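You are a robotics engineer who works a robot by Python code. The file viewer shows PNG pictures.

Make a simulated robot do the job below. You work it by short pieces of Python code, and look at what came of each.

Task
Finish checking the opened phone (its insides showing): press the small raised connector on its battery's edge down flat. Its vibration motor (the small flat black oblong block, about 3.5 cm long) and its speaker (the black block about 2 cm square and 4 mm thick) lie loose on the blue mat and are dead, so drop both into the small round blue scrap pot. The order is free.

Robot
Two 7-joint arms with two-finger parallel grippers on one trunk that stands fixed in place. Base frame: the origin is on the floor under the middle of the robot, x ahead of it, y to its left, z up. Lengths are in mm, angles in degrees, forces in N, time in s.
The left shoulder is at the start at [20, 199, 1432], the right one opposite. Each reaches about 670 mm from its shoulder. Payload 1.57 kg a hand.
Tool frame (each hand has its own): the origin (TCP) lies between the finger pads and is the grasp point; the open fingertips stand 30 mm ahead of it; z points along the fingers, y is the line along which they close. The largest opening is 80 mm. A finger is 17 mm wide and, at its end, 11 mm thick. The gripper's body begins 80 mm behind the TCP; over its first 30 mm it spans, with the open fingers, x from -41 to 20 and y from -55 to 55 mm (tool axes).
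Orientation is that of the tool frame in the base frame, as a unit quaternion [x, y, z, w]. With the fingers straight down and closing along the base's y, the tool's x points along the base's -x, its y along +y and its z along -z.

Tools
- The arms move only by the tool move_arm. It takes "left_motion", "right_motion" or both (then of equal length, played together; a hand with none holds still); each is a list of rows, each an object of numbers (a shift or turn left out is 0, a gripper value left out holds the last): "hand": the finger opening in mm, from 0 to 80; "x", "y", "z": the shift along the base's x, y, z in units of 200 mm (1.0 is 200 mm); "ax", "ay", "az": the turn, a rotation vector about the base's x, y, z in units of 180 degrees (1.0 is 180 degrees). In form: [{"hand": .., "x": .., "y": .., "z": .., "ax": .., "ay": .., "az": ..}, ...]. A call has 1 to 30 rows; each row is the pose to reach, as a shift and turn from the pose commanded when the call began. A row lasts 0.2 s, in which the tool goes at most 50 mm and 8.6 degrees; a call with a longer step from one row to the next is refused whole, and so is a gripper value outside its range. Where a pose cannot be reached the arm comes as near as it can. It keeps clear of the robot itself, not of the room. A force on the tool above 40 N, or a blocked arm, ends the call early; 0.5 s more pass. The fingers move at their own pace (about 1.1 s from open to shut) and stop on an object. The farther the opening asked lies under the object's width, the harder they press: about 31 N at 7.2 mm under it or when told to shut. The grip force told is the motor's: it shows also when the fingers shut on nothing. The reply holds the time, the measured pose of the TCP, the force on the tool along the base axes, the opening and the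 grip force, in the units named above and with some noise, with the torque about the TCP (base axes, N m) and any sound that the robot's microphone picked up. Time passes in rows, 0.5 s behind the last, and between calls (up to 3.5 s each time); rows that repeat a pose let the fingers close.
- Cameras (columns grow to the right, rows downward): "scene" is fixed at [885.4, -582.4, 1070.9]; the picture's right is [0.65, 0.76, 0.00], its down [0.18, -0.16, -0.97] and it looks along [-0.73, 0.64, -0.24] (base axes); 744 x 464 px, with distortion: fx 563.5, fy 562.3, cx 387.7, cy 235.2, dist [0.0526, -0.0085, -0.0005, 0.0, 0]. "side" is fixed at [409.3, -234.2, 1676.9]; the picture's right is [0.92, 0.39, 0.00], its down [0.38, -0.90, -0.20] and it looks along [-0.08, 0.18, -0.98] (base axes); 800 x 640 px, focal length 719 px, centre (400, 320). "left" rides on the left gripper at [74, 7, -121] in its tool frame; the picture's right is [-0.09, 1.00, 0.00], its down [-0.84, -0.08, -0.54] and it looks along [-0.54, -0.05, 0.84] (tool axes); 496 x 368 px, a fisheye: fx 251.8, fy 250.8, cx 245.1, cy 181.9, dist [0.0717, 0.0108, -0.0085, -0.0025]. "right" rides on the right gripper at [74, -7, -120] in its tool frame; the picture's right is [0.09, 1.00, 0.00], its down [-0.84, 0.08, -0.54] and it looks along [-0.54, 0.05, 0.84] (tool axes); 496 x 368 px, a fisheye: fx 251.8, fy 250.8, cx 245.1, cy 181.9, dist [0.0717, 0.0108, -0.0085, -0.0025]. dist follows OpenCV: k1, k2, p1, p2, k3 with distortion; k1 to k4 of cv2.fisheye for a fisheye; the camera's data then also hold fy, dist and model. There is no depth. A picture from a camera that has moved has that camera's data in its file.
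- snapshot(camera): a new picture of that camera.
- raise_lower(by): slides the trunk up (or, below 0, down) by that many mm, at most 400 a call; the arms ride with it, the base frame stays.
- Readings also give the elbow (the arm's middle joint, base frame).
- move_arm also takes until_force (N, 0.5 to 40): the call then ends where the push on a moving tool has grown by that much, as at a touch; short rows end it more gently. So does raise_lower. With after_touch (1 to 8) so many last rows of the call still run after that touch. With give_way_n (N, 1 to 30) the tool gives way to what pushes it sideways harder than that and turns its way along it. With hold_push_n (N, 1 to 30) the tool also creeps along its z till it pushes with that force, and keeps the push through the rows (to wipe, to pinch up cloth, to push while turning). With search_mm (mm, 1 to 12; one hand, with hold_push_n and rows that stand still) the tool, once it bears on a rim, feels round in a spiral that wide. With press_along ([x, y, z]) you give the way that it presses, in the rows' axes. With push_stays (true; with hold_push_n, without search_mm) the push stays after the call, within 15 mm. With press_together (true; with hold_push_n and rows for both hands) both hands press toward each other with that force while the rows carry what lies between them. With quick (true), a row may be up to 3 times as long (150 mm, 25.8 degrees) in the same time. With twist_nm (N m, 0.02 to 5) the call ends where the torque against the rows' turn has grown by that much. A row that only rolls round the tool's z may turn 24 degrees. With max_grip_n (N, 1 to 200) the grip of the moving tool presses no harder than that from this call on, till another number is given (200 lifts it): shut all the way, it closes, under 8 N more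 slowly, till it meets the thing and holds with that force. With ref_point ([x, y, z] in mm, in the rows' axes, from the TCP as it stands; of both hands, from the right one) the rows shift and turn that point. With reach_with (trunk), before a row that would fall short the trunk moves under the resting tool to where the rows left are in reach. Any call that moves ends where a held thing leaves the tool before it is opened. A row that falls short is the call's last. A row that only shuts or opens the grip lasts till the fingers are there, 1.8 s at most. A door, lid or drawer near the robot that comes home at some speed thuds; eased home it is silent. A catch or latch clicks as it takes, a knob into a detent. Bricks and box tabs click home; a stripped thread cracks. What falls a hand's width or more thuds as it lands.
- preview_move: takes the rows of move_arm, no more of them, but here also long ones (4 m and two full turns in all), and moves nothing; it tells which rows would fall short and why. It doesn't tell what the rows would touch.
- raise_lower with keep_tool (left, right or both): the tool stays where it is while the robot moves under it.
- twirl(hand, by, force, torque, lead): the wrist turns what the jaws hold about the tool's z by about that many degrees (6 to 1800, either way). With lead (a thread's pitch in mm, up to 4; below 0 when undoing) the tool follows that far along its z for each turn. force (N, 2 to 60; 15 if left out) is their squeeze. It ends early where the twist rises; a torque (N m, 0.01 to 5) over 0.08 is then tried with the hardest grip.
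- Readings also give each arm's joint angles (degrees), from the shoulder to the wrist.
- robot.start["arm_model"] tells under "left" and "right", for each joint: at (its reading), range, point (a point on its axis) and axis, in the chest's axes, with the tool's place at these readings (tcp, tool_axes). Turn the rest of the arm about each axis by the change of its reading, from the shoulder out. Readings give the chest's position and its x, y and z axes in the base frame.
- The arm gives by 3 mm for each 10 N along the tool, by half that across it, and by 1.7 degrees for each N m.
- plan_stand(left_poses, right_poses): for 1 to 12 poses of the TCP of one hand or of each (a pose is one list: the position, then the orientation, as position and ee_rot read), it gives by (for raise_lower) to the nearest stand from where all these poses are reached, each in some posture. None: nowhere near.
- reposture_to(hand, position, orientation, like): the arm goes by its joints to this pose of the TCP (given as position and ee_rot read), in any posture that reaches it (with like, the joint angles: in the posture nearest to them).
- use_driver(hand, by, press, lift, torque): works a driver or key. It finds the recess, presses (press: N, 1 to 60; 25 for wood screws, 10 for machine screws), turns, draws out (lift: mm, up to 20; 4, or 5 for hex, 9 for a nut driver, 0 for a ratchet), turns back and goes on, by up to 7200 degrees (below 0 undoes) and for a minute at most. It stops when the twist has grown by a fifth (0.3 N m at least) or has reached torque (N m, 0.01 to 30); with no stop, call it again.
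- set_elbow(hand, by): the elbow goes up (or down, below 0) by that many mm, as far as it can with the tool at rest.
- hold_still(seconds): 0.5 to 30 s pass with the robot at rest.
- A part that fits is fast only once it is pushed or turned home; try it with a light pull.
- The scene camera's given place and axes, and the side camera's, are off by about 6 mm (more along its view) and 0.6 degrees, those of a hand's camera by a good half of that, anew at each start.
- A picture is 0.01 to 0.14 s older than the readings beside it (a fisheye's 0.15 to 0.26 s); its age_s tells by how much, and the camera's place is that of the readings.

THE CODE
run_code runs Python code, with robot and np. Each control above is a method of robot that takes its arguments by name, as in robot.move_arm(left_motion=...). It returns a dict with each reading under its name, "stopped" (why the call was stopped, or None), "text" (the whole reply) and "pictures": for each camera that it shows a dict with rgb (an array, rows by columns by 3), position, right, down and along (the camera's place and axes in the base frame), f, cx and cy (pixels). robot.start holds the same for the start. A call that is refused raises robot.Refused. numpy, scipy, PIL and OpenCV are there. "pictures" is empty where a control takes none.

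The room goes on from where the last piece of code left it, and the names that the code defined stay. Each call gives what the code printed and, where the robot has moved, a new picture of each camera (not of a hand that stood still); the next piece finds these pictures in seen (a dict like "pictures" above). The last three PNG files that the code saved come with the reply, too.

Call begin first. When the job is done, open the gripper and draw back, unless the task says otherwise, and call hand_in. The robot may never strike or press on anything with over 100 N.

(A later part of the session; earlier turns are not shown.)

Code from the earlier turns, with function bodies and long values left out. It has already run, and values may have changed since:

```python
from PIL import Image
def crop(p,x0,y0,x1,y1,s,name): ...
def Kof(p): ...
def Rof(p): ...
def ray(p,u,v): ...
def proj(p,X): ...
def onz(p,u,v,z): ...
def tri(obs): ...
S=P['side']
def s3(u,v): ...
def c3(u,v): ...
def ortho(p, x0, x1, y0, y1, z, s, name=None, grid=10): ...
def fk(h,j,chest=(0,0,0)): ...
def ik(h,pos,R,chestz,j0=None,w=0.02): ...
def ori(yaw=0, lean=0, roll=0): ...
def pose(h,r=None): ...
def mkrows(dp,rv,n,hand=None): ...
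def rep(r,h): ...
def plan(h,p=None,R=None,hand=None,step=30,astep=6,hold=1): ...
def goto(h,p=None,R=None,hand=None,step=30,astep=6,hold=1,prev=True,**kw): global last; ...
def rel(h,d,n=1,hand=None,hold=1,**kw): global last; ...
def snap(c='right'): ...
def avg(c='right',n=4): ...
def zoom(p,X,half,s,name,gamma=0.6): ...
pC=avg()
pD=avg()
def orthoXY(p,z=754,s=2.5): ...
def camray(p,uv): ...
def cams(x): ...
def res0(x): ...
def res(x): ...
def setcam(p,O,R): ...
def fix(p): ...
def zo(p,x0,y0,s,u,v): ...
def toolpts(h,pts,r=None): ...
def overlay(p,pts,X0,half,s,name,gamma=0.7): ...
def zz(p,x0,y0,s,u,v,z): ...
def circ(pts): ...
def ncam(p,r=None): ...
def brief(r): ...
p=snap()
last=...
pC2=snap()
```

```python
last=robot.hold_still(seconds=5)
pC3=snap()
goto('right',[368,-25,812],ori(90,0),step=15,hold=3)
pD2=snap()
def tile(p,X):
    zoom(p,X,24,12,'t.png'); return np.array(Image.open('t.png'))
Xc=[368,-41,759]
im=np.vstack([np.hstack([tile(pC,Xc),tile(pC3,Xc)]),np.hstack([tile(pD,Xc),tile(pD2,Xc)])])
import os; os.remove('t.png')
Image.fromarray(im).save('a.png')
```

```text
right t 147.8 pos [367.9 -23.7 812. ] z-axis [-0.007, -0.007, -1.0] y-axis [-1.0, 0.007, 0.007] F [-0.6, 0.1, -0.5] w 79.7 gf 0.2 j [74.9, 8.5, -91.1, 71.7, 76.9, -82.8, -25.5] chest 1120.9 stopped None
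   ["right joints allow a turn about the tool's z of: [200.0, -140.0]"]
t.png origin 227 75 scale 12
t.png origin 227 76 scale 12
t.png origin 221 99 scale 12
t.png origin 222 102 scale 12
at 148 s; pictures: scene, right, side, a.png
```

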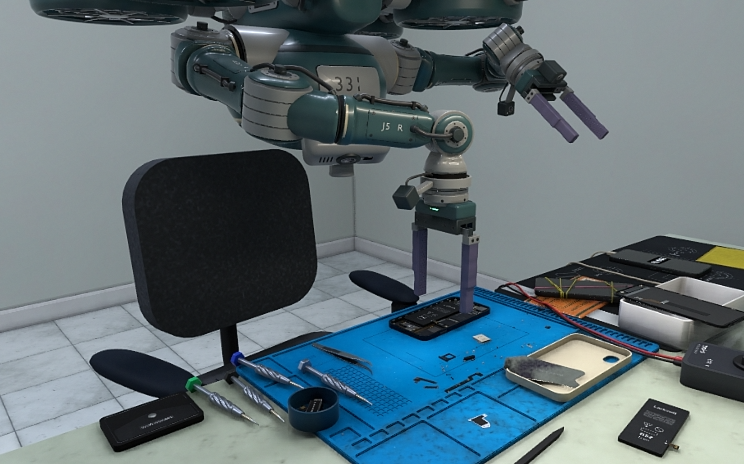

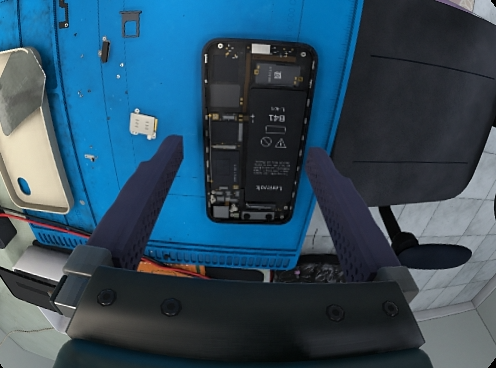

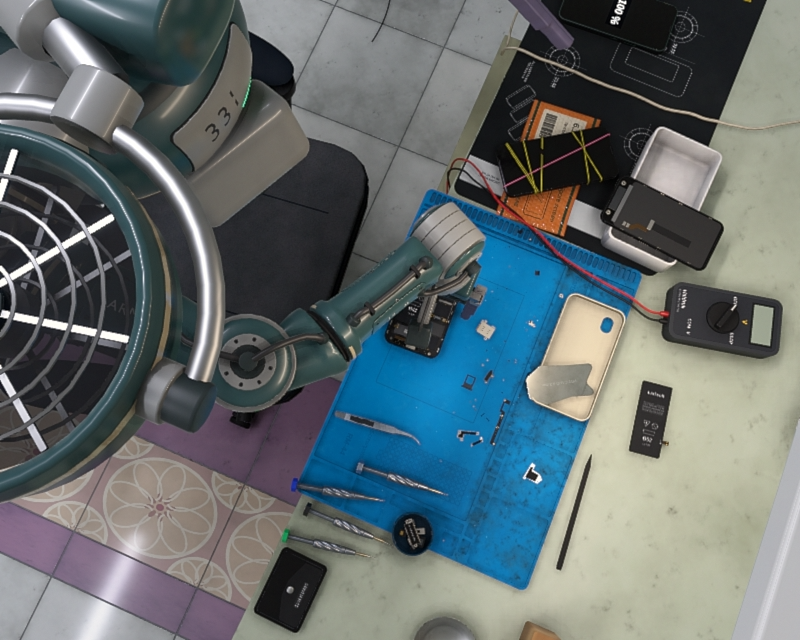

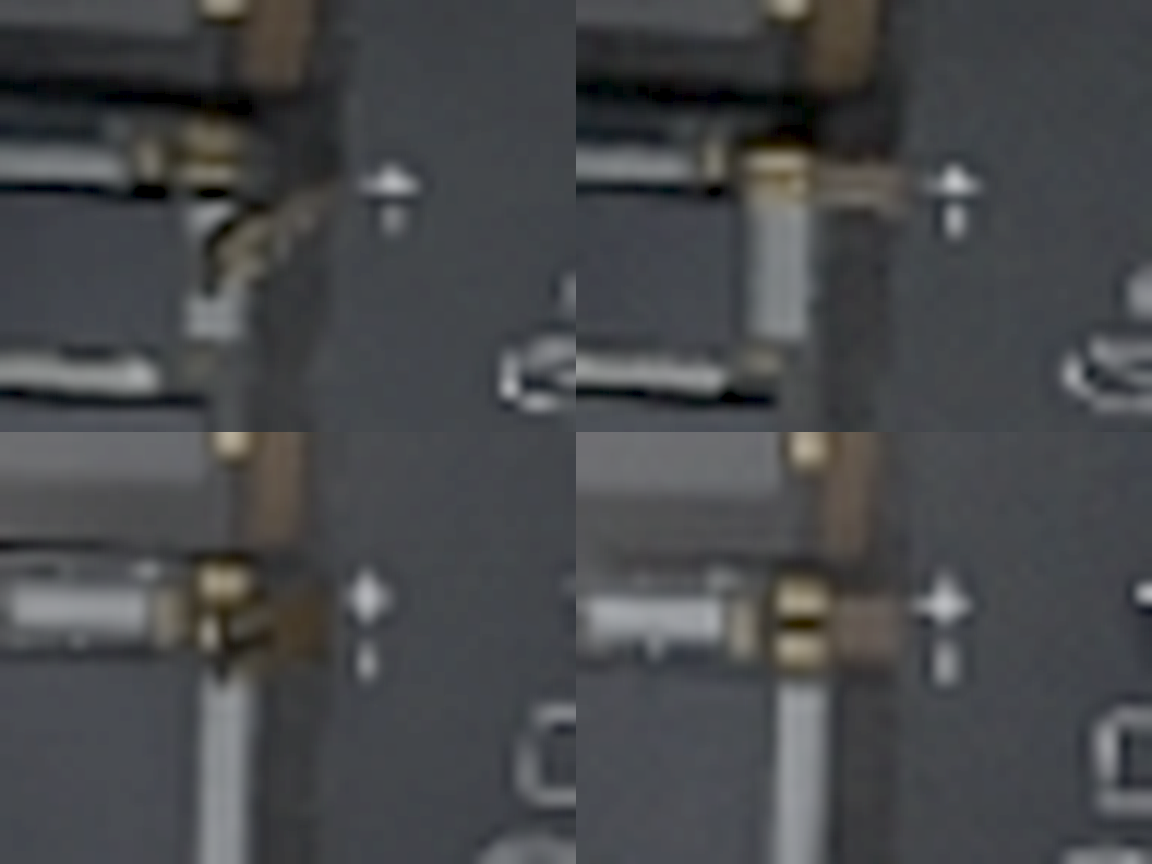

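```python
goto('right',[368,-60,880],ori(70,5),step=20,hold=0)
goto('right',[360,-260,930],ori(0,20),step=25,hold=1)
last=robot.raise_lower(by=200); rep(last,'right')
goto('right',[300,-400,1130],ori(0,20),step=25,hold=2)
s2=snap('side')
a=ortho(S,290,600,-350,100,755,1.6,None,0); b=ortho(s2,290,600,-350,100,755,1.6,None,0)
Image.fromarray(np.vstack([a,b])).save('a.png')
crop(s2,382,505,442,565,12,'b.png')
```

```text
right t 149.3 pos [368.  -61.1 880. ] z-axis [0.031, 0.085, -0.996] y-axis [-0.94, 0.34, 0.0] F [-0.6, 0.9, -0.2] w 79.7 gf 0.1 j [81.8, 23.4, -85.5, 89.5, 82.9, -86.0, -4.5] chest 1119.4 stopped None
   ["right joints allow a turn about the tool's z of: [190.0, -160.0]"]
right t 152.2 pos [ 360.3 -260.9  929.6] z-axis [0.344, -0.005, -0.939] y-axis [0.005, 1.0, -0.003] F [-0.9, -0.4, -0.4] w 79.7 gf 0.0 j [78.8, 69.1, -75.5, 120.4, 72.9, -82.8, 51.1] chest 1121.2 stopped None
   ["right joints allow a turn about the tool's z of: [120.0, -220.0]"]
right t 155.2 pos [ 359.4 -260.5 1129.3] z-axis [0.344, -0.007, -0.939] y-axis [0.005, 1.0, -0.005] F [0.3, 0.0, 0.1] w 79.7 gf 0.0 j [81.5, 69.3, -78.4, 120.5, 73.5, -82.1, 51.3] chest 1320.6 stopped None
right t 157.1 pos [ 301.1 -399.7 1130.1] z-axis [0.337, 0.005, -0.941] y-axis [-0.009, 1.0, 0.003] F [-0.5, 1.3, -0.4] w 79.7 gf 0.1 j [77.0, 99.0, -76.8, 115.3, 86.5, -70.4, 17.1] chest 1320.7 stopped None
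   ["right joints allow a turn about the tool's z of: [150.0, -190.0]"]
at 157 s; pictures: scene, right, left, side, a.png, b.png
```

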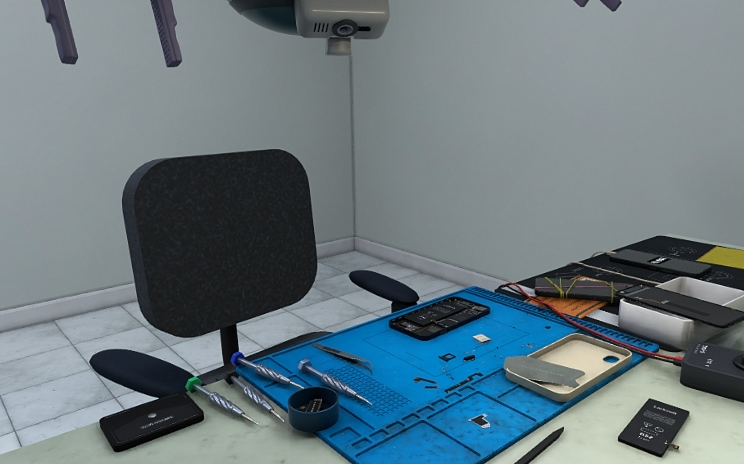

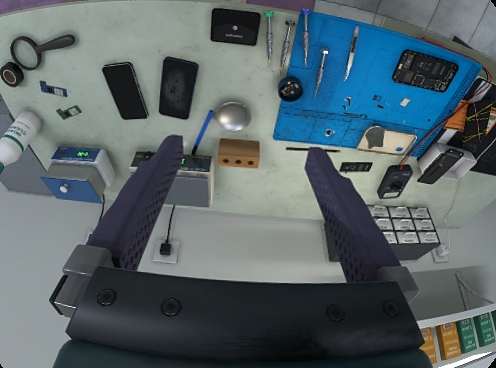

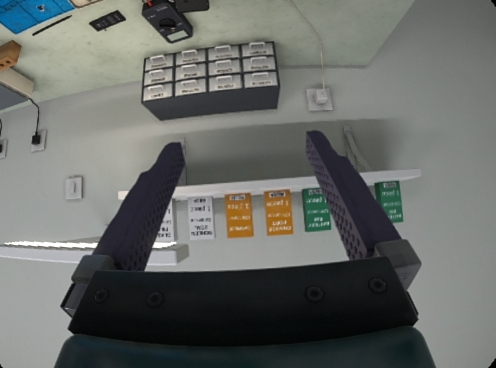

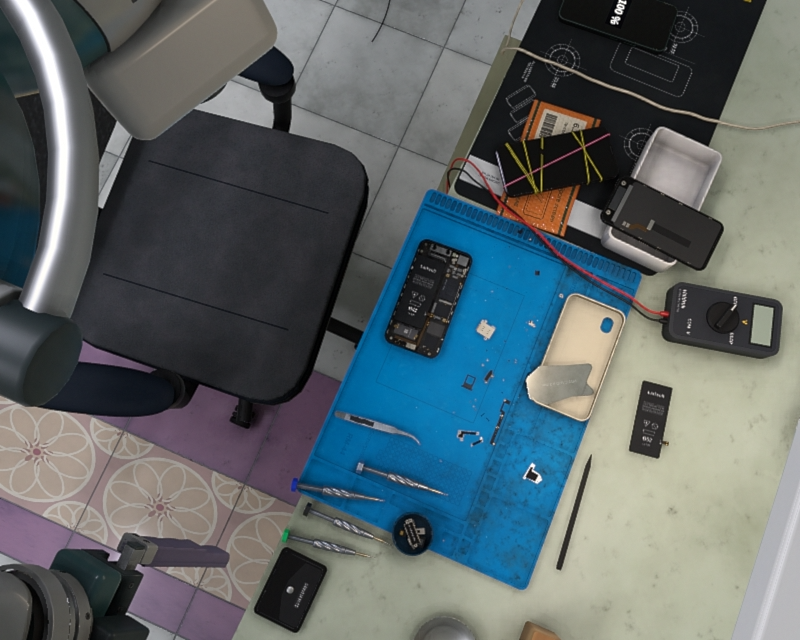

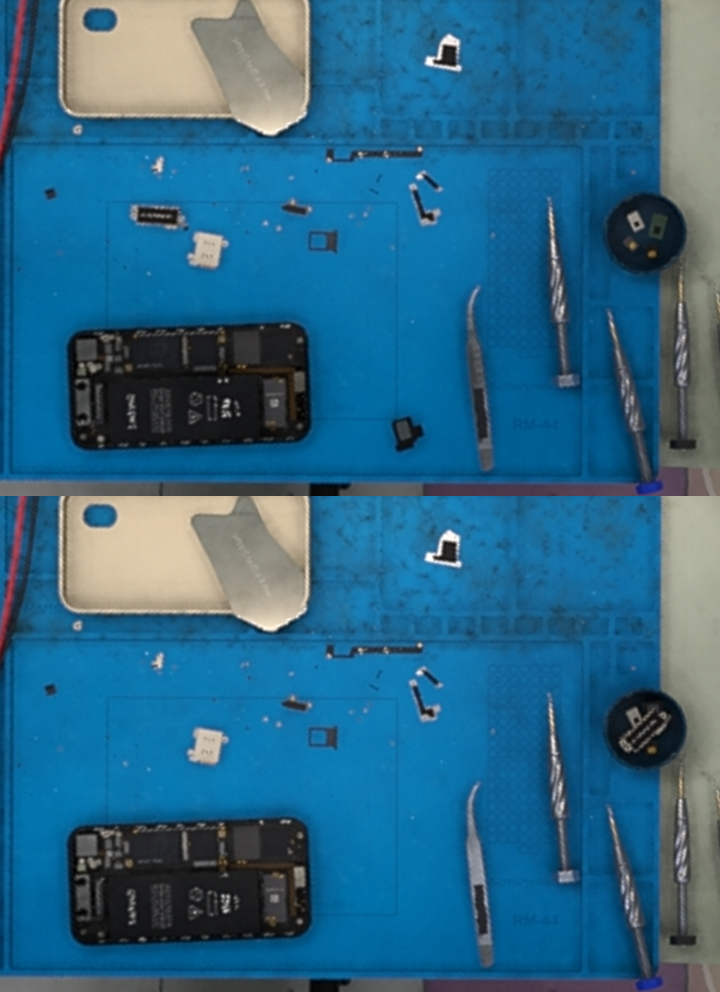

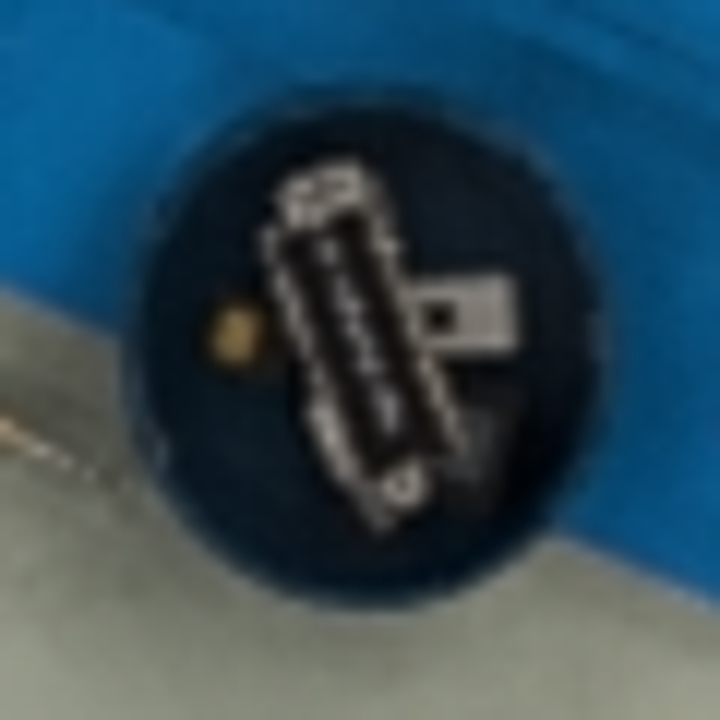

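```python
def cz(p): 
    a=np.array(Image.fromarray(p['rgb']).crop((387,510,437,560)).resize((550,550),Image.LANCZOS)); return (255*(a/255.)**0.6).astype(np.uint8)
Image.fromarray(np.hstack([cz(S),cz(s2)])).save('a.png')
```

```text
at 157 s; pictures: a.png
```

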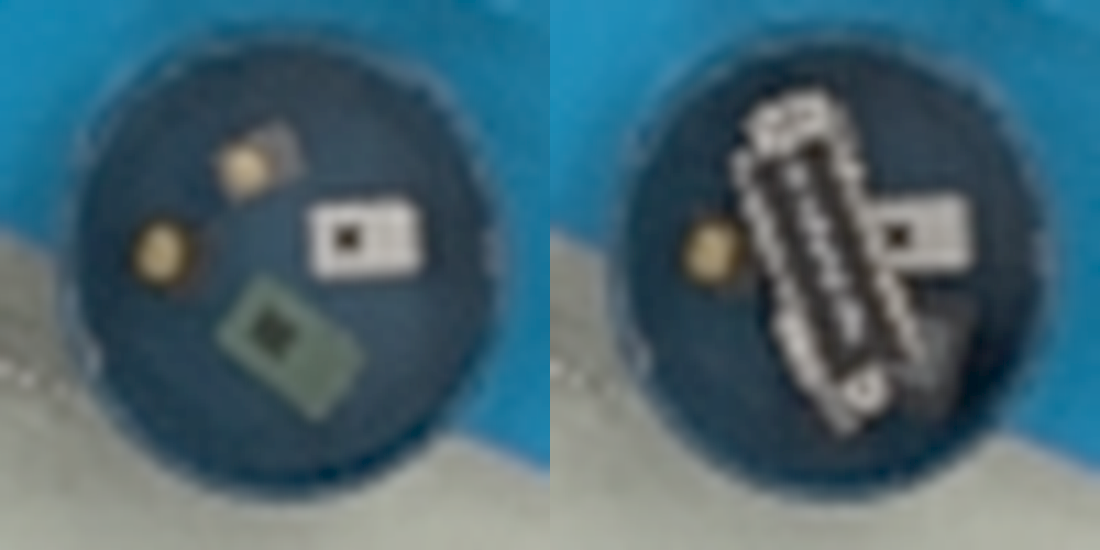

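Request:
hand_in()

```text
Handed in.
```

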